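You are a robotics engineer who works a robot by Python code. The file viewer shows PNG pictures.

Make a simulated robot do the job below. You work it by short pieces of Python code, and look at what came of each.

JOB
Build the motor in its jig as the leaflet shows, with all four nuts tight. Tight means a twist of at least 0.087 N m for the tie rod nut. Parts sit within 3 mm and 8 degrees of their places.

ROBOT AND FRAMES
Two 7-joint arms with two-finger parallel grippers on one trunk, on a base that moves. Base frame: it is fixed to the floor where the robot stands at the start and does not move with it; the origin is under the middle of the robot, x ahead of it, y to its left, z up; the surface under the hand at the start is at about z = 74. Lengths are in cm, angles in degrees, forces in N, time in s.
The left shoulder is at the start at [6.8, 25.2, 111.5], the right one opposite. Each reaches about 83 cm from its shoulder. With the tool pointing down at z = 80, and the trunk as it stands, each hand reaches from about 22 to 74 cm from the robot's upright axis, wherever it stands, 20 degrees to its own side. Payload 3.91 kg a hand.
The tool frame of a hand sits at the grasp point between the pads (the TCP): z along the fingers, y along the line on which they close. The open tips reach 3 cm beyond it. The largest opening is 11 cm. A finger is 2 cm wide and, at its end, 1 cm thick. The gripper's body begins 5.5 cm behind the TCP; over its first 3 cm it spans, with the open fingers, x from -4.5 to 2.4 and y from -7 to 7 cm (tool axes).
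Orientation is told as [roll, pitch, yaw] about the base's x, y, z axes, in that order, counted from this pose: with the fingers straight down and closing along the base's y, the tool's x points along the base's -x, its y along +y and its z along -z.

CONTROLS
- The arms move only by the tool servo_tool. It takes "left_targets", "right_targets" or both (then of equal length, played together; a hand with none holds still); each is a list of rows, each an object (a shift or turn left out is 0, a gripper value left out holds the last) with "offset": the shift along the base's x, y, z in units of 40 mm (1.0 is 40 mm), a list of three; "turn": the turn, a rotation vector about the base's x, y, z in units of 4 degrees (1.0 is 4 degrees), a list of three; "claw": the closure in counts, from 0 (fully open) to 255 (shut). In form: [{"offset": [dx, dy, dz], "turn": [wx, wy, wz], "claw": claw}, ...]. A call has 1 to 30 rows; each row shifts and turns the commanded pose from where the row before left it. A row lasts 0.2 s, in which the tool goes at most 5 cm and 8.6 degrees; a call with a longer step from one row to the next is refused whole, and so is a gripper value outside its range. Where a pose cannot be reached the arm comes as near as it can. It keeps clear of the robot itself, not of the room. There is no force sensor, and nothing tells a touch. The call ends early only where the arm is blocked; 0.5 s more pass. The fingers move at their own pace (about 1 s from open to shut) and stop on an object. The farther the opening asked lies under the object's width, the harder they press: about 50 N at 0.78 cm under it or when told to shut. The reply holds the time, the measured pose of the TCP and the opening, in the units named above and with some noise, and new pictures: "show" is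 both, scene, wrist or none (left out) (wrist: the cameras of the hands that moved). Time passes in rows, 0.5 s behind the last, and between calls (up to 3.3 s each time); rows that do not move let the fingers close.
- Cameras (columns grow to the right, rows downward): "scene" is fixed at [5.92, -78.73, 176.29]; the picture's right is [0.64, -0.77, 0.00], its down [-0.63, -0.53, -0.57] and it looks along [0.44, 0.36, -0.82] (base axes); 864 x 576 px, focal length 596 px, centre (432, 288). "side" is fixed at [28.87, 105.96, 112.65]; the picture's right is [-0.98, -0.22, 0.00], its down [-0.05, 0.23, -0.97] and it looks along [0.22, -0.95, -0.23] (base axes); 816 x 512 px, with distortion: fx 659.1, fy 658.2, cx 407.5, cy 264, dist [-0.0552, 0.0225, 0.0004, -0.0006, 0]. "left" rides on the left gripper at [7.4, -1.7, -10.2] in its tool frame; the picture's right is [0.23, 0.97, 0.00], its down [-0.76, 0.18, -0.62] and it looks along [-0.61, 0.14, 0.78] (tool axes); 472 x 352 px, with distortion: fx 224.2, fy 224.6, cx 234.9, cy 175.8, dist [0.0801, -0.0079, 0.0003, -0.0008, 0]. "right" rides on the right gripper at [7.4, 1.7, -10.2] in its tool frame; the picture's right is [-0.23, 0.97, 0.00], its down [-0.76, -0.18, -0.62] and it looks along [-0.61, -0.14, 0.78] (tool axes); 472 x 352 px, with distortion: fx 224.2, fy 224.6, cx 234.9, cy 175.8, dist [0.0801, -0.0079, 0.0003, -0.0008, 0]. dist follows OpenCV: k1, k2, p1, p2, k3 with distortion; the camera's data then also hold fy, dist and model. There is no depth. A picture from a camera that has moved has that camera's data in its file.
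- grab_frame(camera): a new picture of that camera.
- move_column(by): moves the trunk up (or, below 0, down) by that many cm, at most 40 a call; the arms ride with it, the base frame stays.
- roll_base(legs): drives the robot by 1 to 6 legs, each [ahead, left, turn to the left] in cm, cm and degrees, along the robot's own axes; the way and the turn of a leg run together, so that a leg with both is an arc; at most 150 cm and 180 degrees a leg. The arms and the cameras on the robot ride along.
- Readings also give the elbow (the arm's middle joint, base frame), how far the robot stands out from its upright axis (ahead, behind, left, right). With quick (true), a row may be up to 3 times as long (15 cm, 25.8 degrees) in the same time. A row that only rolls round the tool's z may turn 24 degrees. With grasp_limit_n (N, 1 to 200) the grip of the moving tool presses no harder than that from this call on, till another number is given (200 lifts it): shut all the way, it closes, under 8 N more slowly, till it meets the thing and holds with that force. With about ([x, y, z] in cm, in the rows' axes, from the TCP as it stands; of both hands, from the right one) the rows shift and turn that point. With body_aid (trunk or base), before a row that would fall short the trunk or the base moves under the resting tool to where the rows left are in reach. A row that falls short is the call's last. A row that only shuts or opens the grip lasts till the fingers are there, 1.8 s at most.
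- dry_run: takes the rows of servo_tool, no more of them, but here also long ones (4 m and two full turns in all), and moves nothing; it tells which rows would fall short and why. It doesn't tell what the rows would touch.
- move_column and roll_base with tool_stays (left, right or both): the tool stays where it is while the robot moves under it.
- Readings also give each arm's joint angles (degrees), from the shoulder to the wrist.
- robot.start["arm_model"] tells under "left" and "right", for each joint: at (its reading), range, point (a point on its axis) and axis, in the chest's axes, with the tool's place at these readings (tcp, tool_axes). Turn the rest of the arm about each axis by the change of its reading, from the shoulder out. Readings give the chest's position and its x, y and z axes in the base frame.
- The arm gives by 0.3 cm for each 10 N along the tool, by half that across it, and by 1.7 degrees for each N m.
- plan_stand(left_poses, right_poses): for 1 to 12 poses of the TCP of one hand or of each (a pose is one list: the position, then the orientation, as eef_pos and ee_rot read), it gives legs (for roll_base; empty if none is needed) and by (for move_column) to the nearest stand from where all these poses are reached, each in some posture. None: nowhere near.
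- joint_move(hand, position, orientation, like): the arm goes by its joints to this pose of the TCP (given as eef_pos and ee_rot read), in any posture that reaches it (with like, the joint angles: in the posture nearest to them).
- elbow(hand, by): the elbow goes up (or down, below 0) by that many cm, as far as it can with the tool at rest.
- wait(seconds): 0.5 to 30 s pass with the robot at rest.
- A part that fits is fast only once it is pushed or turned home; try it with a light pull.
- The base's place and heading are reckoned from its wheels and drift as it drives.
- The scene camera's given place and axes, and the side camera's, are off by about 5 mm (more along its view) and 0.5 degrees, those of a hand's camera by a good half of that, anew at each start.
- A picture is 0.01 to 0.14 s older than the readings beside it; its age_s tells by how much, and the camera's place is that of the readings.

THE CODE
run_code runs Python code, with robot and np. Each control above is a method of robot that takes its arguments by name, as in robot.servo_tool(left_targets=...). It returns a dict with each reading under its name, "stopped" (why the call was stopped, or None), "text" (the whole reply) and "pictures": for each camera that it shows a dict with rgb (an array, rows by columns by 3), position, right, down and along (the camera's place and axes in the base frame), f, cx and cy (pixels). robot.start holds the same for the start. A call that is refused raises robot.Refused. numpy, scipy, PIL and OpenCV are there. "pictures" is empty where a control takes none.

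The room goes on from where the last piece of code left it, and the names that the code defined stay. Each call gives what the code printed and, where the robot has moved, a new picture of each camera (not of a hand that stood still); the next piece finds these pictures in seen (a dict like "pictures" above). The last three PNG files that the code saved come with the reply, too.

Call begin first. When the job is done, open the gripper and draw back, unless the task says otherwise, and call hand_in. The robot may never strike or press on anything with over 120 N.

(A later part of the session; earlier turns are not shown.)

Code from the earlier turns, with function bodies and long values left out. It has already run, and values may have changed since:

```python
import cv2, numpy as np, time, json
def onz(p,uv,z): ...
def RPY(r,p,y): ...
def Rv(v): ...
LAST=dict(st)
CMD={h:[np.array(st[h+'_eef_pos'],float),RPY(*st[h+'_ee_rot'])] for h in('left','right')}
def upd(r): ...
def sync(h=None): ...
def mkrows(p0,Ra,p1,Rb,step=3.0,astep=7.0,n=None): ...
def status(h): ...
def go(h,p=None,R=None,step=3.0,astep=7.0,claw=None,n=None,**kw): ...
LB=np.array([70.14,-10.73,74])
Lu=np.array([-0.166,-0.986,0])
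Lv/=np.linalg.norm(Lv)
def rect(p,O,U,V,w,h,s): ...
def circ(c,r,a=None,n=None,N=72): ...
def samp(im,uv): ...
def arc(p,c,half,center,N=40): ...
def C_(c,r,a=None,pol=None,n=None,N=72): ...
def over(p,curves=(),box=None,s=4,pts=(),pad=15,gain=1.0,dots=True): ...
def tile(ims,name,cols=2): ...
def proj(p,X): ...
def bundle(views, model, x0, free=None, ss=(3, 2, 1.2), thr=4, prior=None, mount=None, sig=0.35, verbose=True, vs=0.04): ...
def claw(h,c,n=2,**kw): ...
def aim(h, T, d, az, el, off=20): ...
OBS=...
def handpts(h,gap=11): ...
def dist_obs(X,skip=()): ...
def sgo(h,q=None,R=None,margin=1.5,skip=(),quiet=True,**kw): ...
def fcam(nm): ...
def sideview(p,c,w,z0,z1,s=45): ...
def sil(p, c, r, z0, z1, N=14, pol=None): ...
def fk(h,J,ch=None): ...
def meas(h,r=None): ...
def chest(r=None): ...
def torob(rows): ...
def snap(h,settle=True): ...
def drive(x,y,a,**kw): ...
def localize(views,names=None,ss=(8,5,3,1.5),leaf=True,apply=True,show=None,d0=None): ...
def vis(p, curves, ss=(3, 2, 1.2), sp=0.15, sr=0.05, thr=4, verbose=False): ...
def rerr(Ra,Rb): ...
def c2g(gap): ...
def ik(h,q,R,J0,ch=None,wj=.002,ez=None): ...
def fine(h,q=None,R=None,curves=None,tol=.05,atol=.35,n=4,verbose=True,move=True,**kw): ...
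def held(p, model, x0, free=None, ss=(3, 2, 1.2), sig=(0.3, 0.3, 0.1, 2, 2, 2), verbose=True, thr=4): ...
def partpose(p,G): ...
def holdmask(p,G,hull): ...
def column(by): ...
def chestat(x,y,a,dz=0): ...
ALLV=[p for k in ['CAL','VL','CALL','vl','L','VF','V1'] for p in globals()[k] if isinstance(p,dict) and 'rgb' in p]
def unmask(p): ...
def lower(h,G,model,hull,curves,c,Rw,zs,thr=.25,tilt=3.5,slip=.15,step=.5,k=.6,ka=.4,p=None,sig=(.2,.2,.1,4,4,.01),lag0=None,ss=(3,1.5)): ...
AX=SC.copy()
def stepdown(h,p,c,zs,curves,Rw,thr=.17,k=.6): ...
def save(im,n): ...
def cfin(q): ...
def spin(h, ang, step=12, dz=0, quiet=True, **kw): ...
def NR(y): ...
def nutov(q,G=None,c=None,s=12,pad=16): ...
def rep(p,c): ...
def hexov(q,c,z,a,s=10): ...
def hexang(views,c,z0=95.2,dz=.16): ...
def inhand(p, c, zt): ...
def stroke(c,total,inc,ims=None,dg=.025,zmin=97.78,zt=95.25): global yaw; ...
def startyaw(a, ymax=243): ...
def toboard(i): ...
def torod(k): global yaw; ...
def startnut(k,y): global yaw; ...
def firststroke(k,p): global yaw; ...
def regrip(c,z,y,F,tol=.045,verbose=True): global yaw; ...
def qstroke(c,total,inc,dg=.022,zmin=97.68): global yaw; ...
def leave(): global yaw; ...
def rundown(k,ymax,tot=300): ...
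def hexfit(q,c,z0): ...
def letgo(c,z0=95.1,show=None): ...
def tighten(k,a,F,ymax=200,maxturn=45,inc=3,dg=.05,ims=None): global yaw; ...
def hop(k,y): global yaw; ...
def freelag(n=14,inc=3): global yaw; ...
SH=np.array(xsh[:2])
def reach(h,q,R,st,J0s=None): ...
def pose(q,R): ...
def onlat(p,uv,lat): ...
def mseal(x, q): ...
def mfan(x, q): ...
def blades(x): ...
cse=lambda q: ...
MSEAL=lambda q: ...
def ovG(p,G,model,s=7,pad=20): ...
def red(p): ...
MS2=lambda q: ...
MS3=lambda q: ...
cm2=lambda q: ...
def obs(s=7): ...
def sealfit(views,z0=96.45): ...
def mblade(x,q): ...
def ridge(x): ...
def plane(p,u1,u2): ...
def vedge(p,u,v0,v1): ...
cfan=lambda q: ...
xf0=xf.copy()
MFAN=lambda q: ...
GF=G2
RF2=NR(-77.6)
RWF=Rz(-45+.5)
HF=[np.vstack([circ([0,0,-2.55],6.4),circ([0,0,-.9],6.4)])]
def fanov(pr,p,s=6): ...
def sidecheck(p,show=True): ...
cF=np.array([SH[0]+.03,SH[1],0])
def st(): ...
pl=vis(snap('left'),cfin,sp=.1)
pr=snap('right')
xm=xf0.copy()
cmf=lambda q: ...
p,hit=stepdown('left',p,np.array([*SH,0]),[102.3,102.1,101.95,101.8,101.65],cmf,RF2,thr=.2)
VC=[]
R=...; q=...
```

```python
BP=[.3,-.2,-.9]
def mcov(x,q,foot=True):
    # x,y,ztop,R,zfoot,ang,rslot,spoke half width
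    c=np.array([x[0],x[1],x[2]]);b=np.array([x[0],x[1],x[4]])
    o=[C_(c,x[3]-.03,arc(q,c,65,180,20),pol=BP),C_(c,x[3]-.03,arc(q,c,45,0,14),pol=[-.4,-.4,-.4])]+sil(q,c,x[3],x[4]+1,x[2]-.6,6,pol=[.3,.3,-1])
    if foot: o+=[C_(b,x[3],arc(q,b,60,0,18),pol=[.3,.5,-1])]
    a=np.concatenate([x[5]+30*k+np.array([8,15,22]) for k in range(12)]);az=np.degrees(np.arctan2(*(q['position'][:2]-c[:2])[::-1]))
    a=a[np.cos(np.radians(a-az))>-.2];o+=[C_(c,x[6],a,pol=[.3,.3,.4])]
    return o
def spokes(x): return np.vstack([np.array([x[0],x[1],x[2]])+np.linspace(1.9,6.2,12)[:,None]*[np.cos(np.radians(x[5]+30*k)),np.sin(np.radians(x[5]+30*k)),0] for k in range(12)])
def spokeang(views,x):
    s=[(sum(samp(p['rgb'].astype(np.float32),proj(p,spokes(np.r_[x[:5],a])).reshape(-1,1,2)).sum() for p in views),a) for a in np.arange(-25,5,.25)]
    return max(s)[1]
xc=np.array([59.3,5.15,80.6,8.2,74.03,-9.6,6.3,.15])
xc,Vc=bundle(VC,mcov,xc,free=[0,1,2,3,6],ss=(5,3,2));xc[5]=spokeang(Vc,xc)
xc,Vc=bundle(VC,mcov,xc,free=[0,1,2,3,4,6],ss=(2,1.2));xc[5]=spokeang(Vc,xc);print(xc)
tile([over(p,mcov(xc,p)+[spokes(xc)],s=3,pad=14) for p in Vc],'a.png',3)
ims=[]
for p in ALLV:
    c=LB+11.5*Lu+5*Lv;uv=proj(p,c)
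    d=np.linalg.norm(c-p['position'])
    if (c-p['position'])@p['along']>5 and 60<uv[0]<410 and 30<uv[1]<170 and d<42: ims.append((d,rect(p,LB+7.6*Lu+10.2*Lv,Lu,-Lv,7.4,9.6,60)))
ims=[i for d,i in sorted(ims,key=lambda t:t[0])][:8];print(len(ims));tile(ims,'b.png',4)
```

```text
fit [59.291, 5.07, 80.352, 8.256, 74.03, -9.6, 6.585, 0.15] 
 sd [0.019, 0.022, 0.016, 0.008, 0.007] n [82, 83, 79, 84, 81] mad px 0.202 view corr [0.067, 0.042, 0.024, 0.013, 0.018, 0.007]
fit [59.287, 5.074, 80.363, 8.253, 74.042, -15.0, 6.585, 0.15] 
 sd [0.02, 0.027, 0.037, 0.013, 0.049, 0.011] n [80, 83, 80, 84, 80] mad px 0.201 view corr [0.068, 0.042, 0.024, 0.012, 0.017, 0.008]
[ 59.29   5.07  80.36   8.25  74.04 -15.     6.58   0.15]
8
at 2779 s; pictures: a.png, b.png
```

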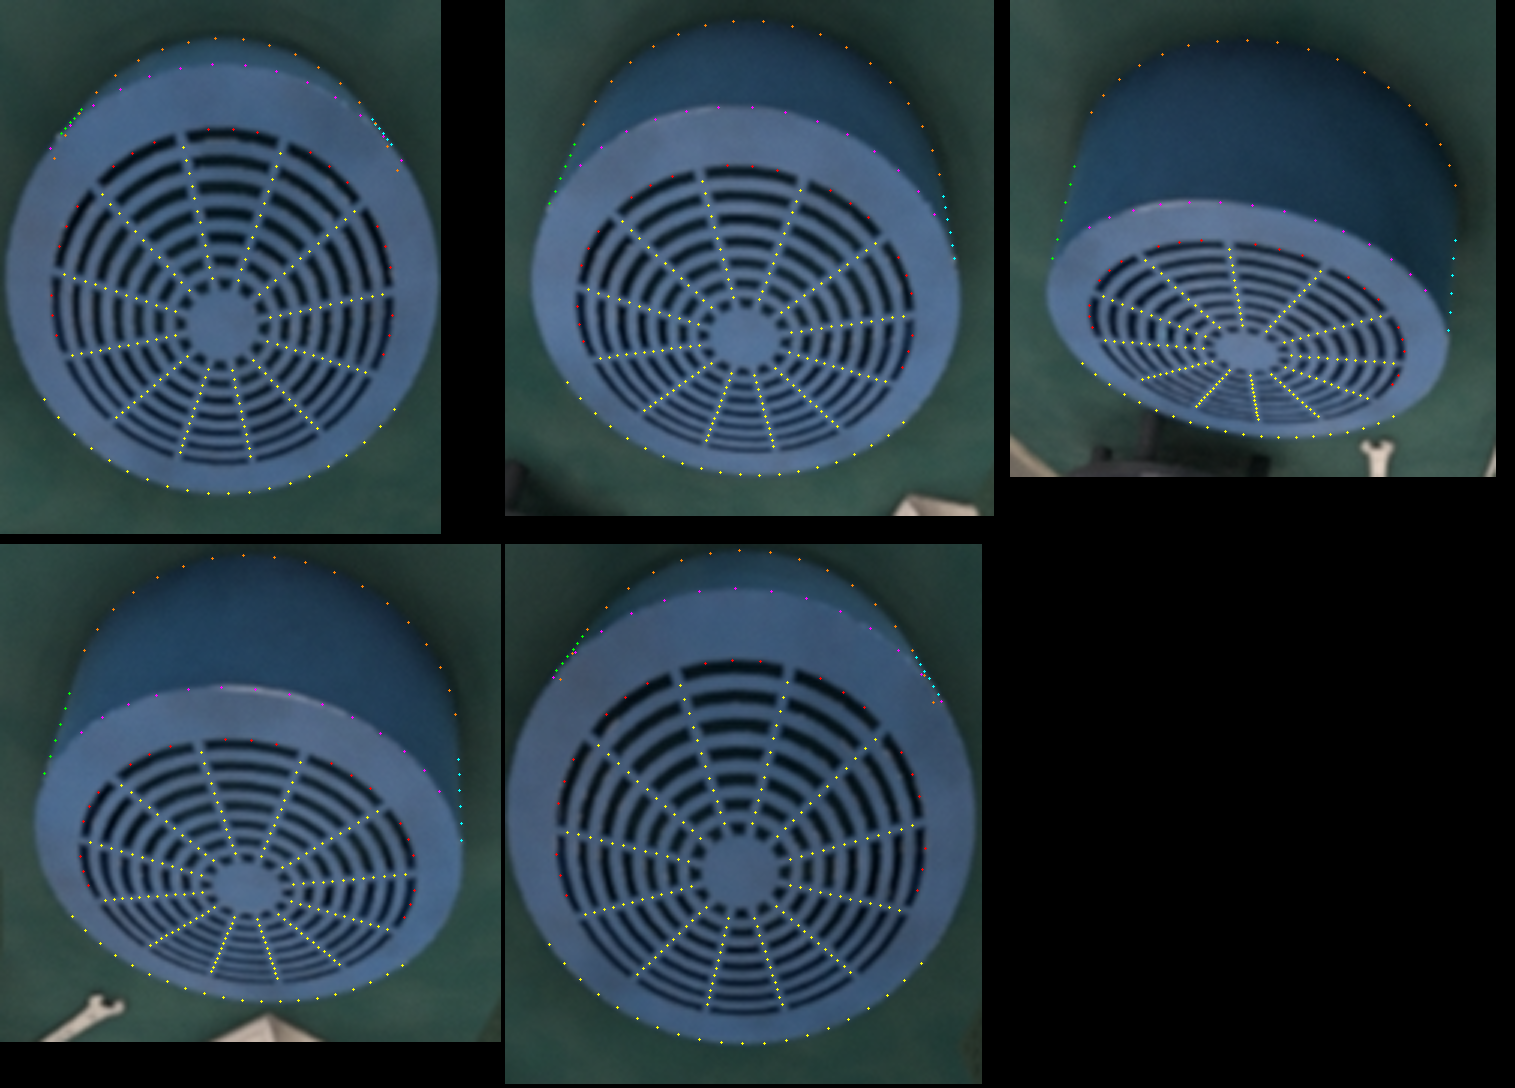

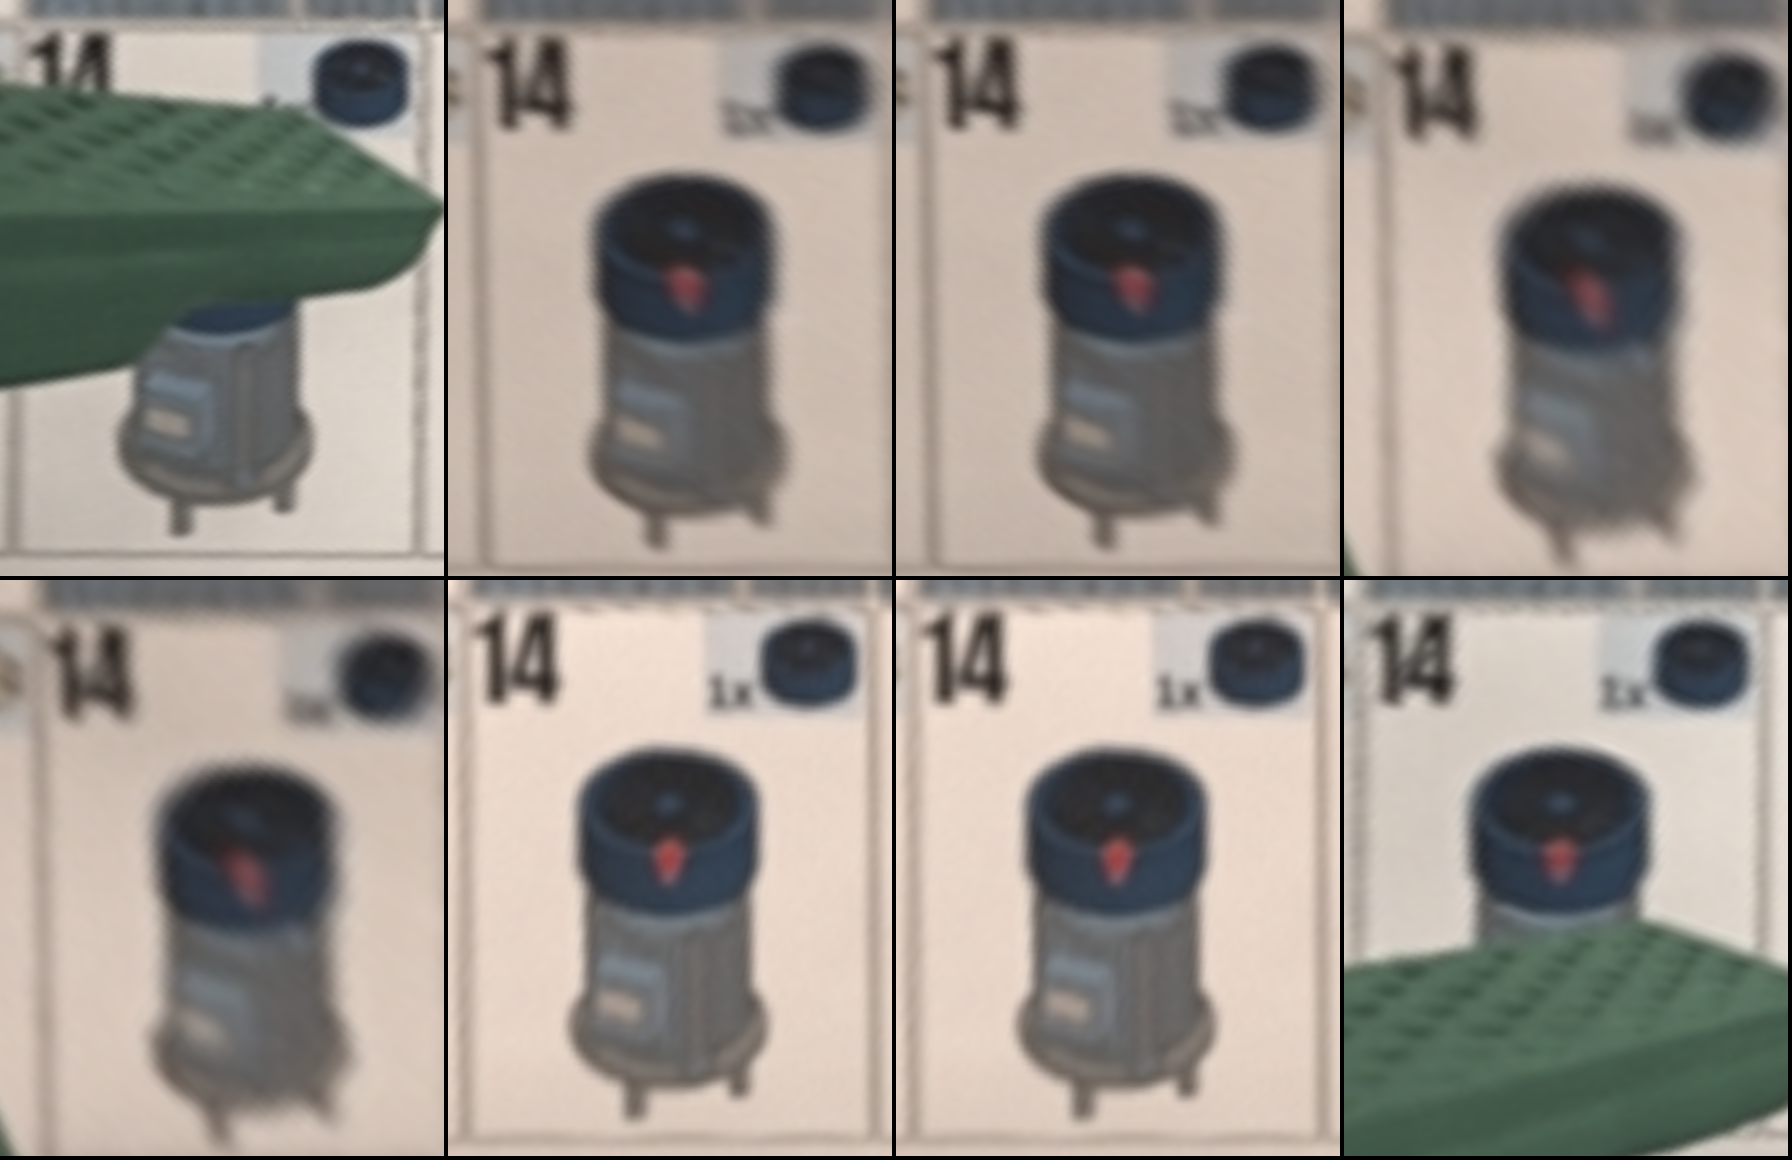

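```python
CV=xc[:3].copy();OBS['cover']=('c',CV[0],CV[1],8.25,80.4)
def gpose(c,phi,r=8.47,dz=-1.55):
    u=np.array([np.cos(np.radians(phi)),np.sin(np.radians(phi)),0]);c=np.array(c,float)+[0,0,dz]
    return {'left':(c+r*u,NR(phi-180)),'right':(c-r*u,NR(phi))}
def armclear(h,J,ch):
    t,Q,pp=fk(h,J,ch);X=np.vstack([np.linspace(pp[i],pp[i+1],6) for i in (2,3,4,5)])
    dr=np.hypot(X[:,0]-AX[0],X[:,1]-AX[1])-7.9;dz=X[:,2]-99.1
    return float((np.hypot(np.maximum(dr,0),np.maximum(dz,0))).min()-7)
J0s={'left':[90,45,-85,100,85,-90,-10],'right':[90,30,-90,100,85,-90,-10]}
for st in [(6,0,-5,0),(8,0,0,0),(6,-3,0,0),(4,0,-10,0),(8,3,-10,0),(8,5,-15,0),(8,0,-5,-5)]:
  for phi in (85,100):
    ch=chestat(*st);o=[]
    for c,ph in ((CV,phi),([*CV[:2],108],phi),([*AX,108],phi+5.4),([*AX,99.8],phi+5.4)):
        for h in ('left','right'):
            q,R=gpose(c,ph)[h];J,e,el=ik(h,q,R,J0s[h],ch);o.append('%s%.0f/%d,%d,%d c%.0f'%(h[0],e,J[1],J[3],J[5],armclear(h,J,ch)))
    print(st,phi,' '.join(o))
for phi in (75,85,95,105):
    print(phi,[(h,{k:round(float(v),1) for k,v in dist_obs(gpose(CV,phi)[h][0]+handpts(h,7)@gpose(CV,phi)[h][1].T,('cover','table')).items() if v<6}) for h in ('left','right')])
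```

```text
(6, 0, -5, 0) 85 l0/26,69,-69 c21 r0/-4,43,-70 c-4 l0/33,87,-97 c28 r0/4,67,-95 c17 l0/2,95,-97 c14 r0/53,120,-97 c14 l0/3,94,-92 c6 r0/53,119,-88 c6
(6, 0, -5, 0) 100 l0/28,76,-70 c20 r0/-11,27,-69 c-2 l0/35,93,-97 c27 r0/0,59,-94 c17 l0/2,98,-97 c14 r0/50,115,-97 c14 l0/2,97,-94 c6 r0/51,114,-87 c6
(8, 0, 0, 0) 85 l0/20,68,-70 c21 r0/7,61,-71 c-3 l0/27,86,-97 c28 r0/13,80,-96 c17 l0/-2,94,-97 c14 r0/63,129,-96 c14 l0/-2,93,-92 c6 r0/63,128,-87 c6
(8, 0, 0, 0) 100 l0/23,75,-71 c20 r0/3,53,-70 c-3 l0/29,92,-97 c27 r0/11,74,-95 c17 l0/-3,97,-97 c14 r0/60,124,-96 c14 l0/-2,96,-94 c6 r0/60,124,-87 c6
(6, -3, 0, 0) 85 l0/22,63,-69 c21 r0/-1,48,-70 c-4 l0/29,82,-97 c28 r0/6,70,-95 c17 l0/2,95,-97 c14 r0/56,125,-96 c14 l0/2,95,-92 c6 r0/56,124,-88 c6
(6, -3, 0, 0) 100 l0/25,71,-70 c20 r0/-6,35,-69 c-2 l0/32,89,-97 c27 r0/4,62,-95 c17 l0/1,99,-97 c14 r0/53,120,-97 c14 l0/2,98,-94 c6 r0/53,119,-88 c6
(4, 0, -10, 0) 85 l0/31,70,-68 c21 r1/-22,12,-67 c-3 l0/39,88,-97 c28 r0/-7,50,-94 c17 l0/8,96,-97 c14 r0/44,110,-97 c14 l0/9,95,-92 c6 r0/44,110,-88 c6
(4, 0, -10, 0) 100 l0/34,76,-69 c20 r2/-22,11,-64 c-3 l0/41,94,-97 c27 r0/-12,37,-93 c17 l0/7,99,-97 c14 r0/41,105,-96 c14 l0/8,98,-93 c6 r0/41,105,-88 c6
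(8, 3, -10, 0) 85 l0/31,79,-69 c21 r0/-4,48,-70 c-4 l0/38,96,-97 c28 r0/3,70,-95 c17 l0/3,97,-97 c14 r0/52,119,-97 c14 l0/3,96,-93 c6 r0/53,118,-88 c6
(8, 3, -10, 0) 100 l0/33,85,-71 c20 r0/-9,35,-69 c-3 l0/40,102,-97 c27 r0/0,62,-95 c17 l0/1,99,-97 c14 r0/49,114,-97 c14 l0/2,99,-94 c6 r0/50,113,-87 c6
(8, 5, -15, 0) 85 l0/36,83,-69 c21 r0/-9,40,-70 c-4 l0/43,100,-97 c28 r0/0,65,-95 c17 l0/5,97,-97 c14 r0/48,113,-97 c14 l0/5,96,-93 c6 r0/48,113,-88 c6
(8, 5, -15, 0) 100 l0/37,89,-70 c20 r0/-19,20,-68 c-2 l0/44,105,-98 c27 r0/-4,56,-94 c17 l0/3,99,-97 c14 r0/45,108,-97 c14 l0/4,99,-94 c6 r0/45,108,-87 c6
(8, 0, -5, -5) 85 l0/31,82,-75 c21 r0/2,61,-75 c-4 l0/34,91,-102 c28 r0/5,72,-99 c14 l0/2,96,-100 c14 r0/54,122,-102 c14 l0/2,98,-96 c6 r0/56,124,-93 c6
(8, 0, -5, -5) 100 l0/33,87,-76 c20 r0/-1,52,-74 c-4 l0/36,97,-102 c27 r0/2,64,-99 c14 l0/1,99,-99 c14 r0/51,118,-102 c14 l0/1,101,-96 c6 r0/53,120,-93 c6
75 [('left', {}), ('right', {'rods': 2.8, 'motor': 2.1, 'mfan': 3.7})]
85 [('left', {}), ('right', {'rods': 4.5, 'motor': 3.8, 'mfan': 5.4})]
95 [('left', {}), ('right', {})]
105 [('left', {}), ('right', {})]
at 2779 s; pictures: none, as the robot has not moved
```

```python
pD=fcam('side');print('bench corner',np.round(onz(pD,(432,500),74),1),np.round(onz(pD,(10,398),74),1))
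for st in [(8,5,0,0),(8,10,0,0),(10,10,5,0),(10,14,0,0),(10,14,8,0),(8,8,10,0)]:
  for phi in (95,):
    ch=chestat(*st);o=[]
    for ez in (None,112,118,124):
        q,R=gpose(CV,phi)['right'];J,e,el=ik('right',q,R,J0s['right'],ch,ez=ez);o.append('e%.1f %s el %s c%.0f'%(e,np.round(J).astype(int).tolist(),np.round(el).astype(int).tolist(),armclear('right',J,ch)))
    q,R=gpose(CV,phi)['left'];J,e,el=ik('left',q,R,J0s['left'],ch)
    print(st,phi,'left e%.1f'%e,np.round(J),'\n   '+'\n   '.join(o))
    o=[]
    for h in ('left','right'):
        q,R=gpose([*AX,99.8],phi+5)[h];J,e,el=ik(h,q,R,J0s[h],ch);o.append('%s e%.1f %s c%.0f'%(h,e,np.round(J).astype(int).tolist(),armclear(h,J,ch)))
    print('   at motor',o)
```

```text
bench corner [39.2 48.2 74. ] [99.7 38.1 74. ]
(8, 5, 0, 0) 95 left e0.0 [ 80.  16. -94.  69.  71. -72. -28.] 
   e0.0 [82, 13, -96, 63, 74, -70, -41] el [41, -25, 109] c-3
   e0.0 [88, 12, -108, 63, 83, -64, -39] el [42, -24, 112] c-1
   e0.0 [99, 5, -132, 63, 106, -49, -41] el [44, -21, 117] c2
   e0.0 [105, -1, -147, 63, 124, -41, -46] el [44, -18, 120] c3
   at motor ['left e0.0 [94, -11, -88, 85, 78, -93, 16] c6', 'right e0.0 [94, 69, -87, 124, 82, -86, -45] c6']
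(8, 10, 0, 0) 95 left e0.0 [ 80.   8. -94.  62.  71. -72. -27.] 
   e0.0 [82, 20, -96, 68, 74, -69, -43] el [40, -24, 109] c-3
   e0.0 [87, 19, -106, 68, 81, -64, -42] el [41, -24, 112] c-1
   e0.0 [99, 13, -130, 68, 102, -50, -42] el [43, -21, 117] c2
   e0.0 [106, 5, -147, 68, 121, -39, -48] el [44, -17, 121] c4
   at motor ['left e0.0 [94, -21, -88, 72, 78, -92, 12] c6', 'right e0.0 [93, 76, -87, 122, 83, -85, -54] c6']
(10, 10, 5, 0) 95 left e0.0 [ 80.   3. -95.  61.  70. -73. -27.] 
   e0.0 [81, 30, -97, 81, 71, -69, -35] el [44, -27, 110] c-2
   e0.0 [86, 29, -105, 81, 76, -64, -33] el [45, -26, 112] c-1
   e0.0 [99, 23, -127, 81, 91, -50, -31] el [47, -23, 118] c2
   e0.0 [109, 14, -147, 81, 109, -36, -35] el [48, -18, 122] c4
   at motor ['left e1.0 [94, -23, -90, 75, 79, -89, 13] c6', 'right e0.0 [92, 87, -87, 130, 83, -83, -52] c6']
(10, 14, 0, 0) 95 left e0.0 [ 80.   3. -95.  62.  70. -73. -22.] 
   e0.0 [82, 28, -97, 77, 73, -69, -42] el [41, -24, 110] c-2
   e0.0 [87, 27, -105, 77, 78, -64, -40] el [42, -24, 112] c-1
   e0.0 [99, 21, -128, 77, 94, -50, -39] el [44, -21, 117] c2
   e0.0 [108, 12, -147, 77, 113, -37, -44] el [46, -17, 122] c4
   at motor ['left e1.8 [95, -23, -90, 72, 79, -87, 15] c6', 'right e0.0 [93, 83, -87, 122, 84, -83, -61] c6']
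(10, 14, 8, 0) 95 left e0.0 [ 79.  -9. -96.  49.  71. -72. -31.] 
   e0.0 [80, 40, -96, 86, 71, -67, -35] el [43, -26, 111] c-2
   e0.0 [84, 39, -102, 86, 74, -64, -34] el [44, -26, 112] c-1
   e0.0 [99, 34, -126, 86, 86, -50, -31] el [47, -23, 118] c2
   e0.0 [110, 24, -147, 86, 102, -36, -33] el [49, -18, 122] c4
   at motor ['left e4.7 [93, -23, -90, 78, 77, -81, 12] c7', 'right e0.0 [92, 97, -88, 128, 84, -80, -60] c6']
(8, 8, 10, 0) 95 left e0.0 [ 80.  -5. -95.  48.  73. -72. -38.] 
   e0.0 [81, 33, -96, 80, 72, -68, -33] el [44, -27, 110] c-2
   e0.0 [86, 32, -104, 80, 76, -64, -32] el [45, -26, 112] c-1
   e0.0 [99, 26, -127, 80, 91, -50, -30] el [47, -24, 117] c2
   e0.0 [109, 17, -147, 80, 110, -36, -34] el [48, -19, 122] c4
   at motor ['left e1.6 [94, -23, -90, 75, 79, -88, 8] c6', 'right e0.0 [92, 90, -88, 131, 83, -82, -49] c6']
at 2779 s; pictures: none, as the robot has not moved
```

```python
sgo('left',[60,2,102],NR(-40));sgo('left',[58,-2,110],NR(-70))
sgo('right',[46,-42,109],RPY(0,-40,60));sgo('right',[47,-46,110],NR(20))
status('left');status('right')
r=drive(8,5,0)
column(2.5)
status('left');status('right')
V=[snap('right')]
print(chest())
```

```text
left pos [ 57.91  -2.05 109.84] rpy [  0.1   0.2 -69.8] gap 11.01 err [-0.09 -0.05 -0.16] [ 0.22 -0.03  0.14] J [98.7, 69.6, -71.0, 124.2, 95.6, -102.3, 7.0] t 2785.2
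right pos [ 46.97 -46.14 110.24] rpy [-0.1 -0.3 19.9] gap 10.99 err [-0.03 -0.14  0.24] [ 0.01 -0.32 -0.16] J [121.2, 33.0, -98.9, 107.6, 103.0, -85.8, 31.2] t 2785.2
drive None t 2788.8 [ 7.55  4.75 -0.56] [8.9, 4.93, 123.31]
column None [6.85, 4.96, 125.82] [91.8, 67.8, -75.5, 120.5, 91.9, -98.6, 4.6] [113.5, 31.3, -102.3, 103.4, 101.4, -82.6, 28.1]
left pos [ 45.04  37.18 109.85] rpy [  0.    0.3 -48.5] gap 11.01 err [0. 0. 0.] [0. 0. 0.] J [91.8, 67.8, -75.5, 120.5, 91.9, -98.6, 4.6] t 2790.0
right pos [ 50.91  -7.91 110.13] rpy [ 0.1 -0.2 41.3] gap 10.99 err [0. 0. 0.] [0. 0. 0.] J [113.5, 31.3, -102.3, 103.4, 101.4, -82.6, 28.1] t 2790.0
(array([  6.81,   4.91, 125.82]), array([[ 0.99,  0.01,  0.15],
       [-0.01,  1.  , -0.  ],
       [-0.15,  0.  ,  0.99]]))
at 2790 s; pictures: scene, right, left, side
```

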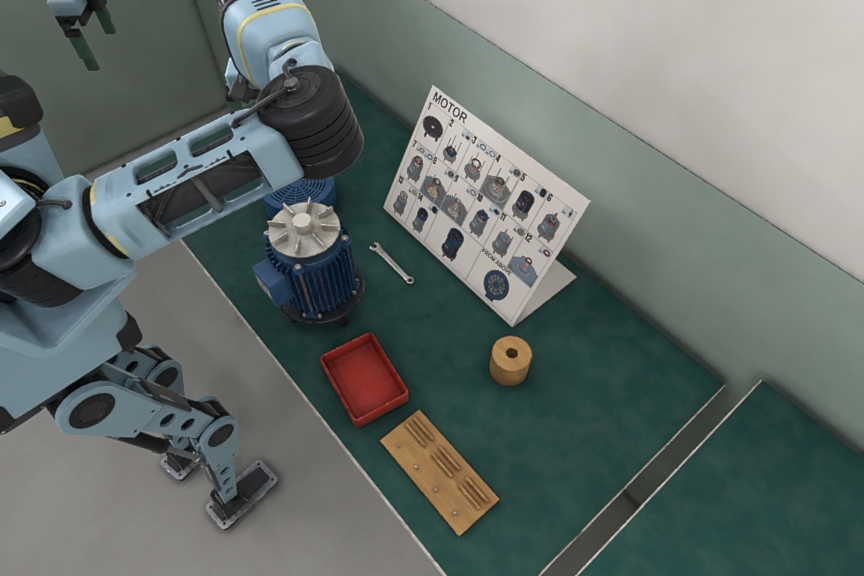

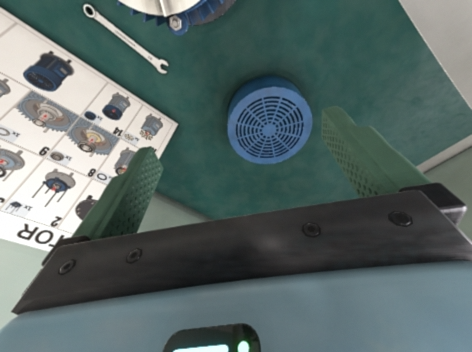

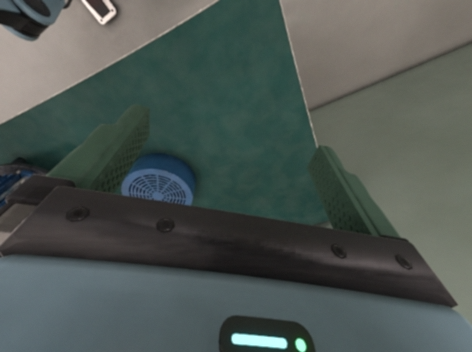

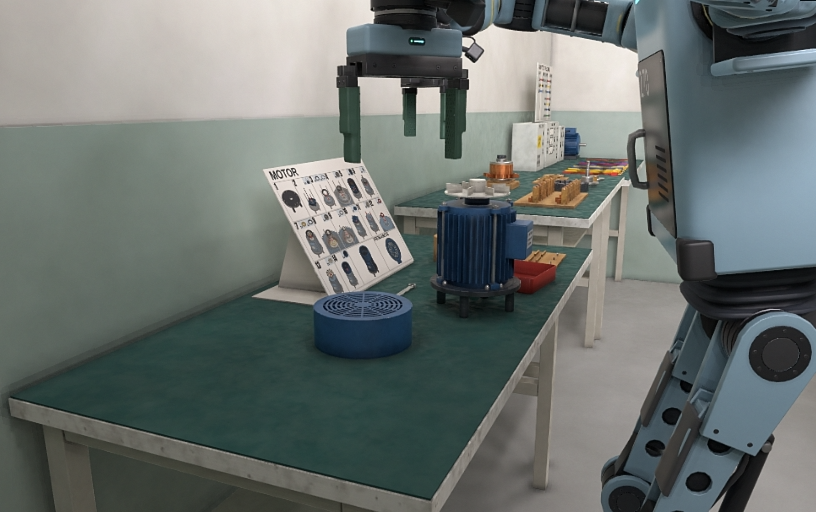

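```python
PHI=93.0
LAND={'motor':lambda q: cfin(q)+mfan(xm,q)[:1]+mblade(xm,q)}
gp=gpose([*AX,108],PHI+5.4)
sgo('right',[50,-22,110],NR(60));V.append(snap('right'))
sgo('right',*gp['right']);V.append(snap('right'));status('right')
sgo('left',[50,10,110],NR(-70));sgo('left',[48,0,108],NR(-80));V.append(snap('left'))
sgo('left',*gp['left']);V.append(snap('left'));status('left')
LAND={'motor':cfin}
C,V2=localize(V,show='a.png',apply=False)
```

```text
right pos [ 44.79 -27.1  106.68] rpy [-0.1  0.  98.4] gap 10.99 err [ 0.08 -0.16  0.23] [ 0.01 -0.1  -0.06] J [112.6, 66.1, -105.1, 121.0, 93.1, -84.7, -44.9] t 2794.5
left pos [ 42.34 -10.26 106.48] rpy [  0.1  -0.2 -81.3] gap 11.01 err [ 0.1  -0.09  0.03] [-0.18 -0.13  0.24] J [93.2, -10.8, -84.0, 82.2, 83.2, -95.9, 11.6] t 2800.3
Traceback (most recent call last):
  File "code230", line 9, in <module>
    C,V2=localize(V,show='a.png',apply=False)
         ~~~~~~~~^^^^^^^^^^^^^^^^^^^^^^^^^^^^
  File "code33", line 16, in localize
    LO=[leafobs(q,12 if s>3 else 5) if leaf else None for q in C]
        ~~~~~~~^^^^^^^^^^^^^^^^^^^^
  File "code22", line 5, in leafobs
    g,mm=rectg(p,LEAF['pl'],p.get('hand','x'))
         ~~~~~^^^^^^^^^^^^^^^^^^^^^^^^^^^^^^^^
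  File "code10", line 21, in rectg
    O,U,V=plane(pl)
          ~~~~~^^^^
TypeError: plane() missing 2 required positional arguments: 'u1' and 'u2'
at 2800 s; pictures: scene, right, left, side
```

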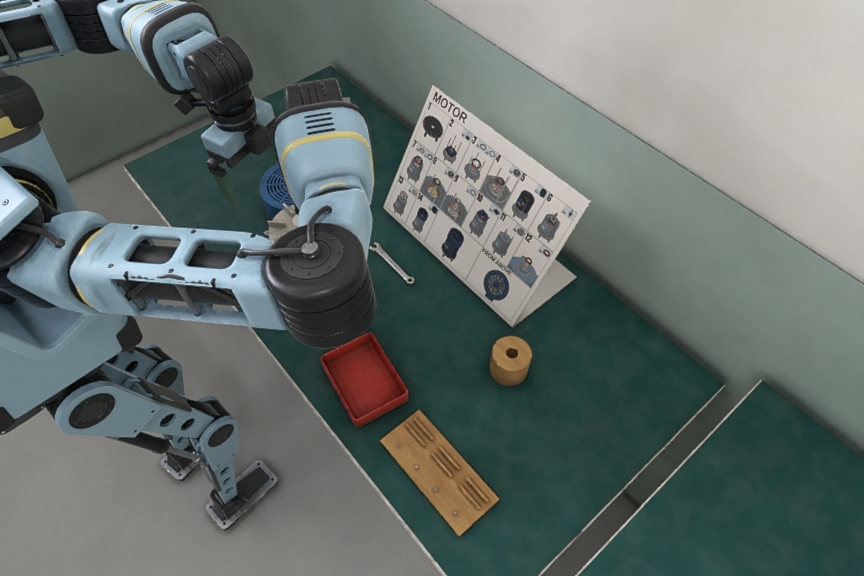

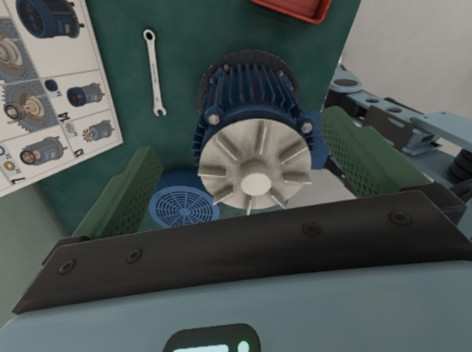

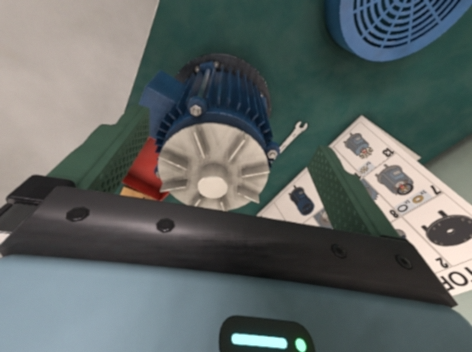

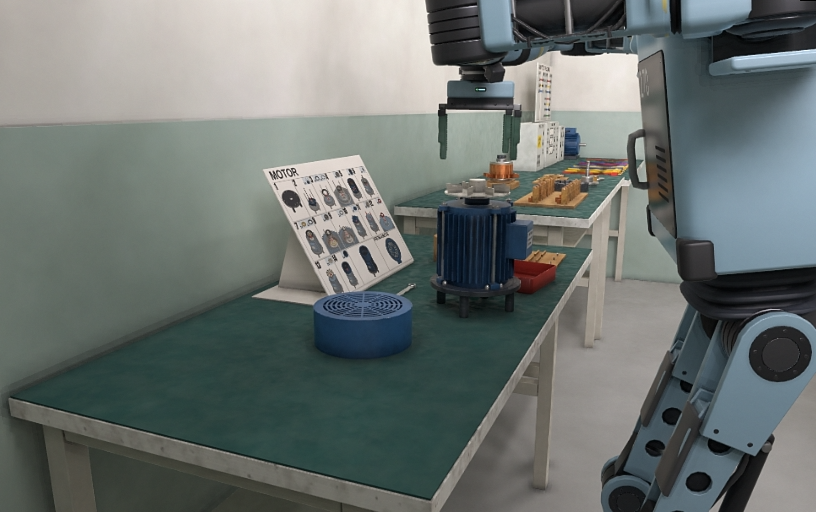

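```python
import linecache,ast
found=[]
for k in list(linecache.cache):
    if k.startswith('code'):
        src=''.join(linecache.getlines(k))
        if 'def plane(' in src:
            for nd in ast.parse(src).body:
                if isinstance(nd,ast.FunctionDef) and nd.name=='plane': found.append((k,ast.get_source_segment(src,nd)))
print(found)
exec([s for k,s in found if 'u1' not in s][-1])
C,V2=localize(V,show='a.png',apply=False)
```

```text
[('code10', 'def plane(pl):\n    R=Rv([pl[1],0,0]); B=np.c_[Lu,Lv,Ln]@Rv([pl[1],pl[2],0]); c=LB+21*Lu+15*Lv+pl[0]*Ln\n    return c-21*B[:,0]-15*B[:,1],B[:,0],B[:,1]'), ('code216', "def plane(p,u1,u2):\n    a,b_=ray(p,u1)[0],ray(p,u2)[0];n=np.cross(a,b_);n/=np.linalg.norm(n);return n,n@np.array(p['position'])")]
drift [0.217, 0.434, 0.704] n 832 mad 0.298 view [[0.07, 0.08, -0.02, 0.02, 0.02, -0.01], [-0.07, 0.07, 0.0, -0.03, 0.06, 0.01], [-0.05, -0.05, -0.03, -0.02, 0.01, 0.01], [-0.01, -0.04, 0.0, 0.0, 0.03, 0.01], [0.06, -0.06, -0.01, -0.0, 0.02, 0.0]]
at 2800 s; pictures: a.png
```

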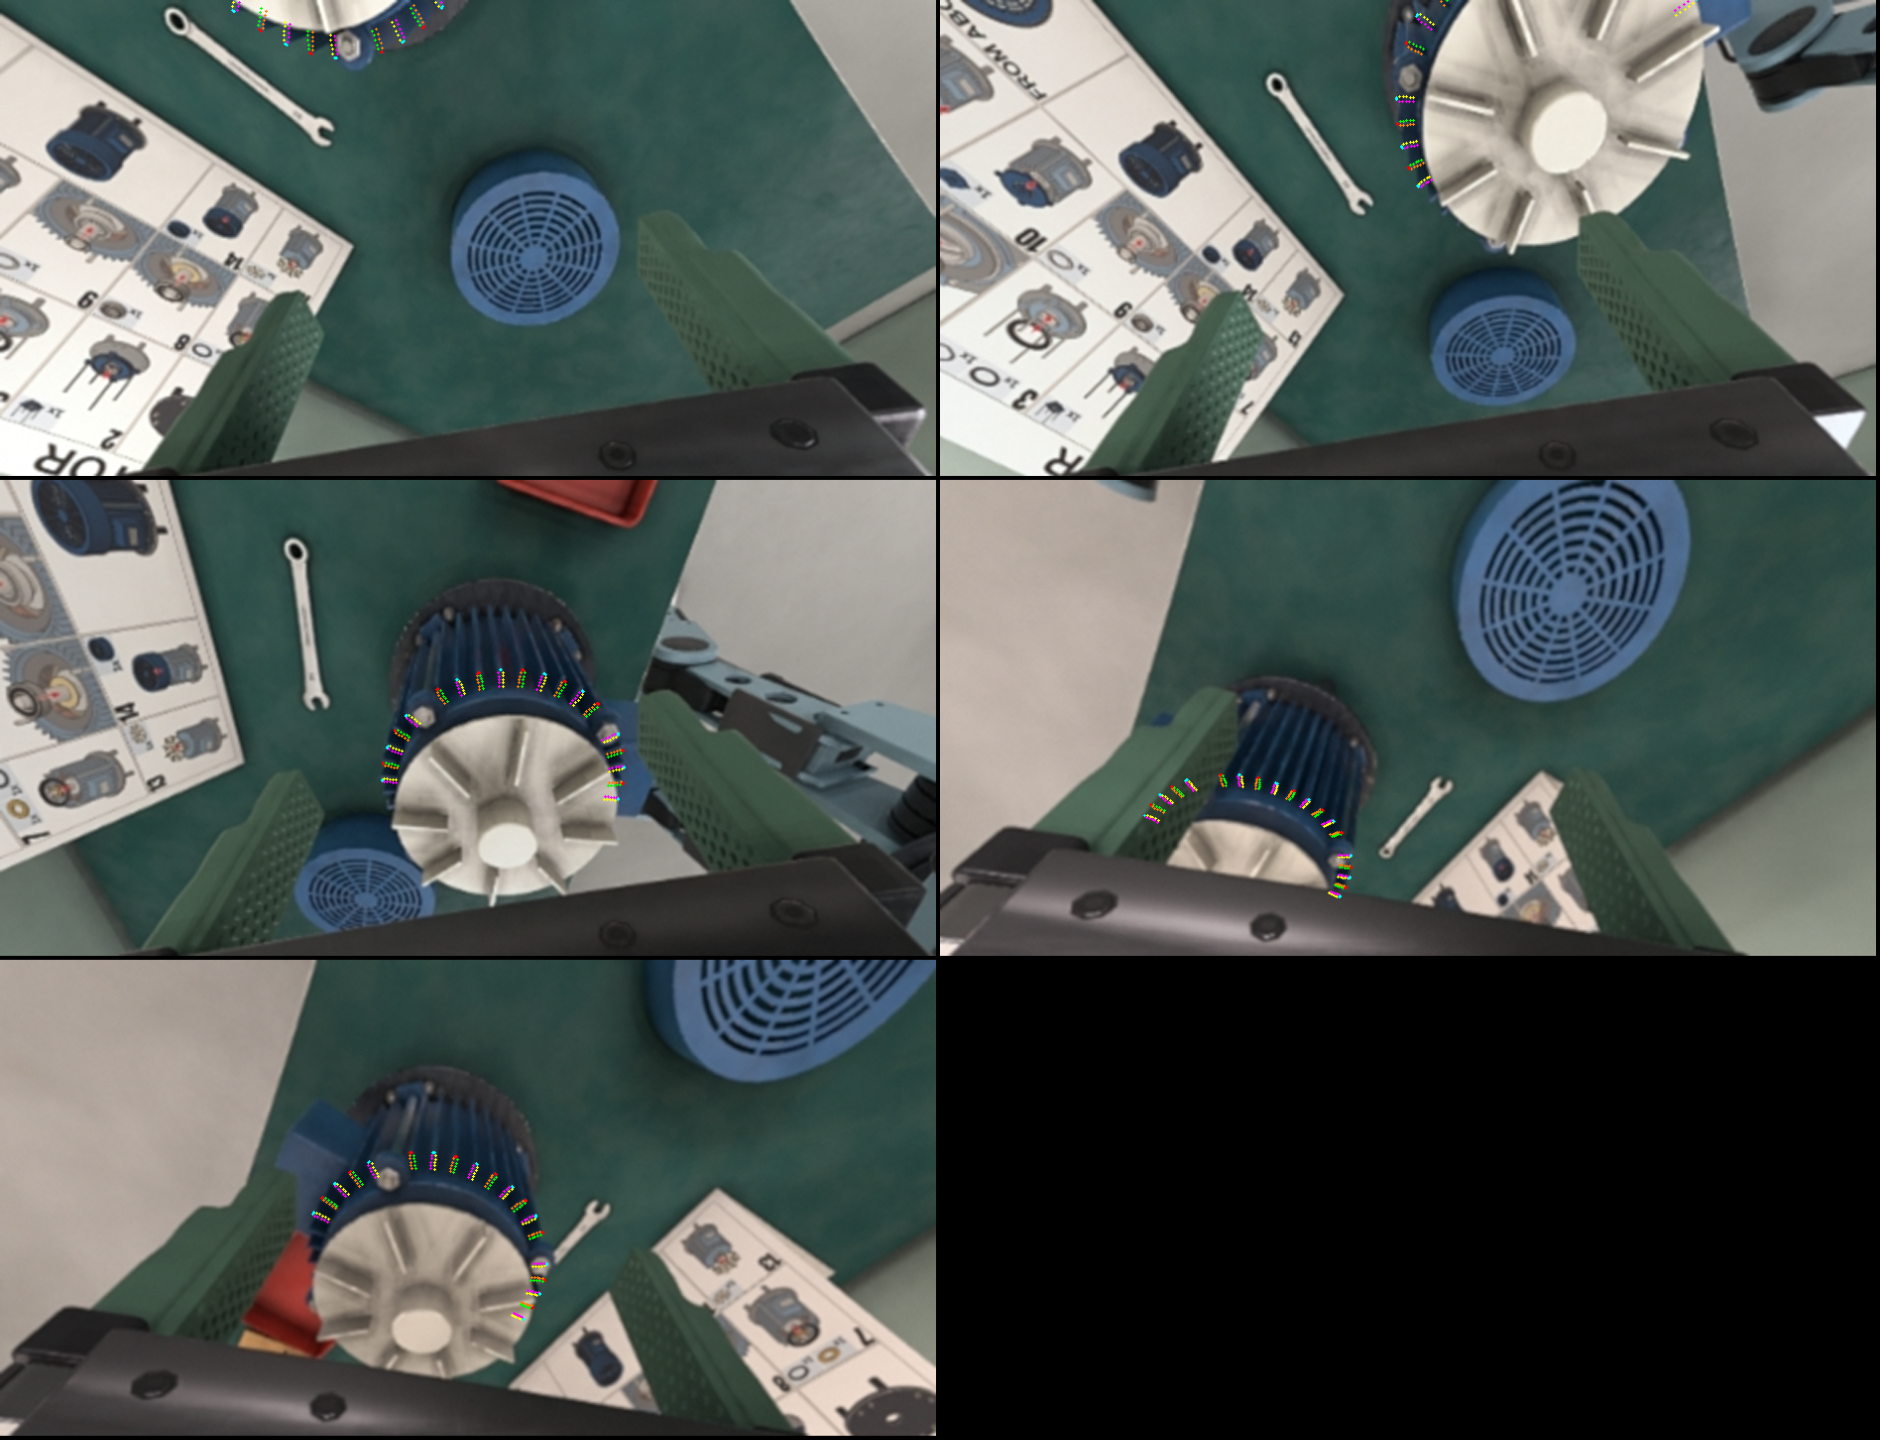

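```python
C,V2=localize(V,apply=True)
HH=('left','right')
def play2(rows,**kw):
    n=len(rows['left'])
    for i in range(0,n,30):
        r=upd(robot.servo_tool(**{h+'_targets':torob(rows[h][i:i+30]) for h in HH},**kw))
        if r['stopped']: print('STOPPED',r['stopped']);sync();raise RuntimeError('stopped')
        for h in HH:
            for w in rows[h][i:i+30]:
                CMD[h][0]=CMD[h][0]+4*np.array(w.get('offset',[0,0,0]),float);CMD[h][1]=Rv(4*np.array(w.get('turn',[0,0,0]),float))@CMD[h][1]
    return r
def rows2(tg,step=2.,astep=5.,start=None):
    st_=start or CMD
    n=max(len(mkrows(*st_[h],*tg[h],step,astep)) for h in HH)
    return {h:mkrows(*st_[h],*tg[h],n=n) for h in HH}
def dry2(tgs):
    st_={h:tuple(CMD[h]) for h in HH};rows={h:[] for h in HH}
    for tg in tgs:
        r=rows2(tg,8,20,st_)
        for h in HH: rows[h]+=r[h]
        st_=tg
    r=robot.dry_run(**{h+'_targets':torob(rows[h]) for h in HH});print(r['text']);return 'fall short' not in r['text']
def go2(tg,step=2.,astep=5.,**kw): return play2(rows2(tg,step,astep),**kw)
def st2():
    for h in HH:
        t,R=meas(h);print(h,np.round(t,2),'lag',np.round(t-CMD[h][0],2),rerr(R,CMD[h][1]),'gap',LAST[h+'_finger_gap'],LAST[h+'_joint angles'],'elbow',np.round(LAST[h+'_elbow']),'c %.1f'%armclear(h,LAST[h+'_joint angles'],chest()))
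claw('left',c2g(7),grasp_limit_n=200);claw('right',c2g(7),grasp_limit_n=200)
t1=gpose([*CV[:2],108],PHI,r=9.6);t2=gpose([*CV[:2],92],PHI,r=9.6)
if dry2([t1,t2,gpose(CV,PHI,dz=-.5)]):
    go2(t1);go2(gpose([*CV[:2],96],PHI,r=9.6));st2()
```

```text
drift [0.217, 0.434, 0.704] n 832 mad 0.298 view [[0.07, 0.08, -0.02, 0.02, 0.02, -0.01], [-0.07, 0.07, 0.0, -0.03, 0.06, 0.01], [-0.05, -0.05, -0.03, -0.02, 0.01, 0.01], [-0.01, -0.04, 0.0, 0.0, 0.03, 0.01], [0.06, -0.06, -0.01, -0.0, 0.02, 0.0]]
every row is in reach
left [59.   14.55 94.45] lag [ 0.22 -0.11  0.  ] [-0.29 -0.12  0.25] gap 7.0 [84.2, 20.4, -87.5, 77.5, 77.1, -84.1, -29.5] elbow [ 41.  39. 117.] c 23.1
right [59.85 -4.49 94.35] lag [ 0.07  0.02 -0.1 ] [-0.    0.   -0.05] gap 7.01 [95.4, 17.2, -105.8, 73.9, 91.3, -72.8, -35.9] elbow [ 41. -28. 122.] c 9.3
at 2809 s; pictures: scene, right, left, side
```

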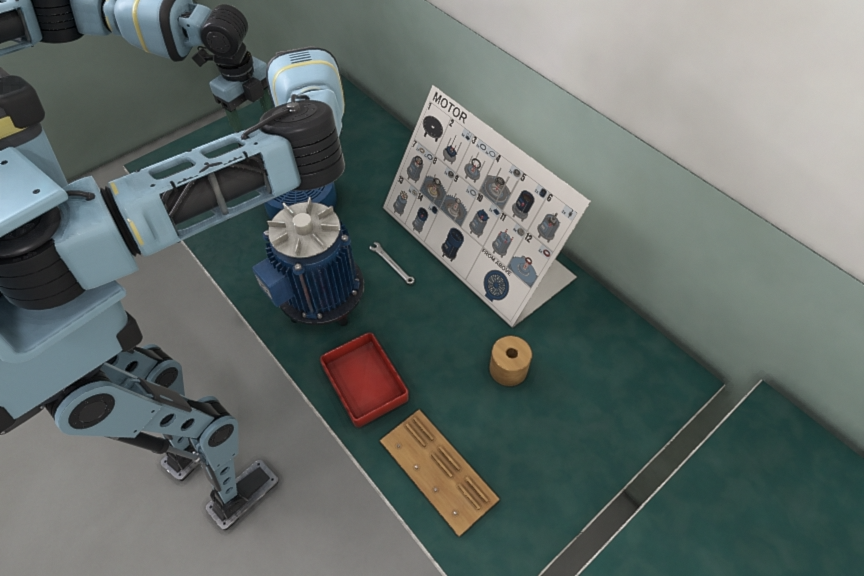

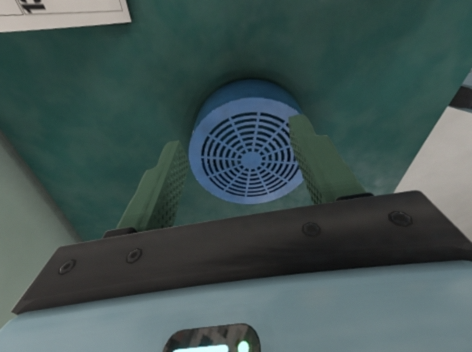

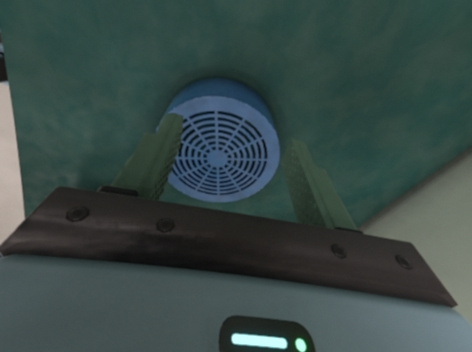

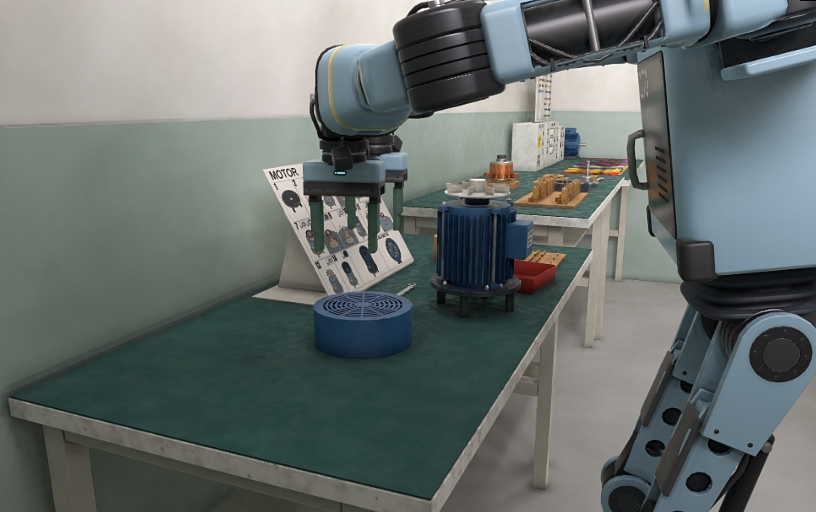

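```python
keep=[CMD['right'][0].copy(),CMD['right'][1].copy()]
r=upd(robot.elbow(hand='right',by=6.));print(r['stopped']);sync('right');go('right',*keep,quiet=True);st2()
for z in (91,87,84.5):
    go2(gpose([*CV[:2],z],PHI,r=9.6),step=1.5);st2()
    if armclear('right',LAST['right_joint angles'],chest())<4: break
VV=[snap(h) for h in HH]
x2,Vc=bundle(VV,mcov,xc,free=[0,1],ss=(3,2,1.2))
tile([over(p,mcov(x2,p),s=3,pad=20) for p in Vc],'a.png',2)
```

```text
None
left [59.   14.61 94.64] lag [ 0.21 -0.05  0.19] [-0.29 -0.12  0.25] gap 7.0 [84.3, 20.4, -87.4, 77.6, 77.1, -84.1, -29.4] elbow [ 40.  38. 117.] c 23.1
right [59.71 -4.49 94.4 ] lag [-0.07  0.03 -0.05] [ 0.   -0.   -0.05] gap 7.01 [108.2, 11.1, -128.5, 74.4, 111.3, -58.1, -38.9] elbow [ 42. -25. 129.] c 9.2
left [58.88 14.46 89.56] lag [ 0.1  -0.21  0.11] [-0.29 -0.12  0.25] gap 7.0 [79.8, 18.7, -88.9, 73.0, 74.0, -79.6, -31.3] elbow [ 40.  37. 115.] c 22.0
right [59.74 -4.56 89.5 ] lag [-0.05 -0.04  0.05] [ 0.   -0.   -0.05] gap 7.01 [100.1, 10.8, -125.5, 69.7, 104.9, -57.6, -38.7] elbow [ 42. -24. 124.] c 7.2
left [58.84 14.56 85.66] lag [ 0.06 -0.11  0.21] [-0.29 -0.12  0.25] gap 7.0 [77.1, 16.7, -91.3, 67.9, 73.2, -75.1, -33.3] elbow [ 39.  36. 113.] c 21.8
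right [59.78 -4.47 85.62] lag [-0.01  0.05  0.17] [-0.1  -0.01  0.05] gap 7.01 [93.4, 9.9, -122.8, 64.2, 100.7, -57.3, -40.2] elbow [ 42. -24. 120.] c 5.2
left [58.92 14.44 83.14] lag [ 0.14 -0.22  0.19] [-0.49 -0.23  0.05] gap 7.0 [74.8, 15.3, -91.6, 64.5, 72.0, -72.8, -34.7] elbow [ 39.  36. 112.] c 21.7
right [59.8  -4.46 83.08] lag [0.01 0.06 0.13] [ 0.   -0.   -0.05] gap 7.01 [90.1, 8.7, -122.7, 60.5, 99.8, -56.2, -41.5] elbow [ 41. -23. 119.] c 3.3
fit [59.334, 4.985, 80.363, 8.253, 74.042, -15.0, 6.585, 0.15] 
 sd [0.033, 0.033] n [28, 28] mad px 0.269 view corr [0.014, 0.07, 0.003, 0.006, 0.001, 0.0]
at 2815 s; pictures: scene, right, left, side, a.png
```

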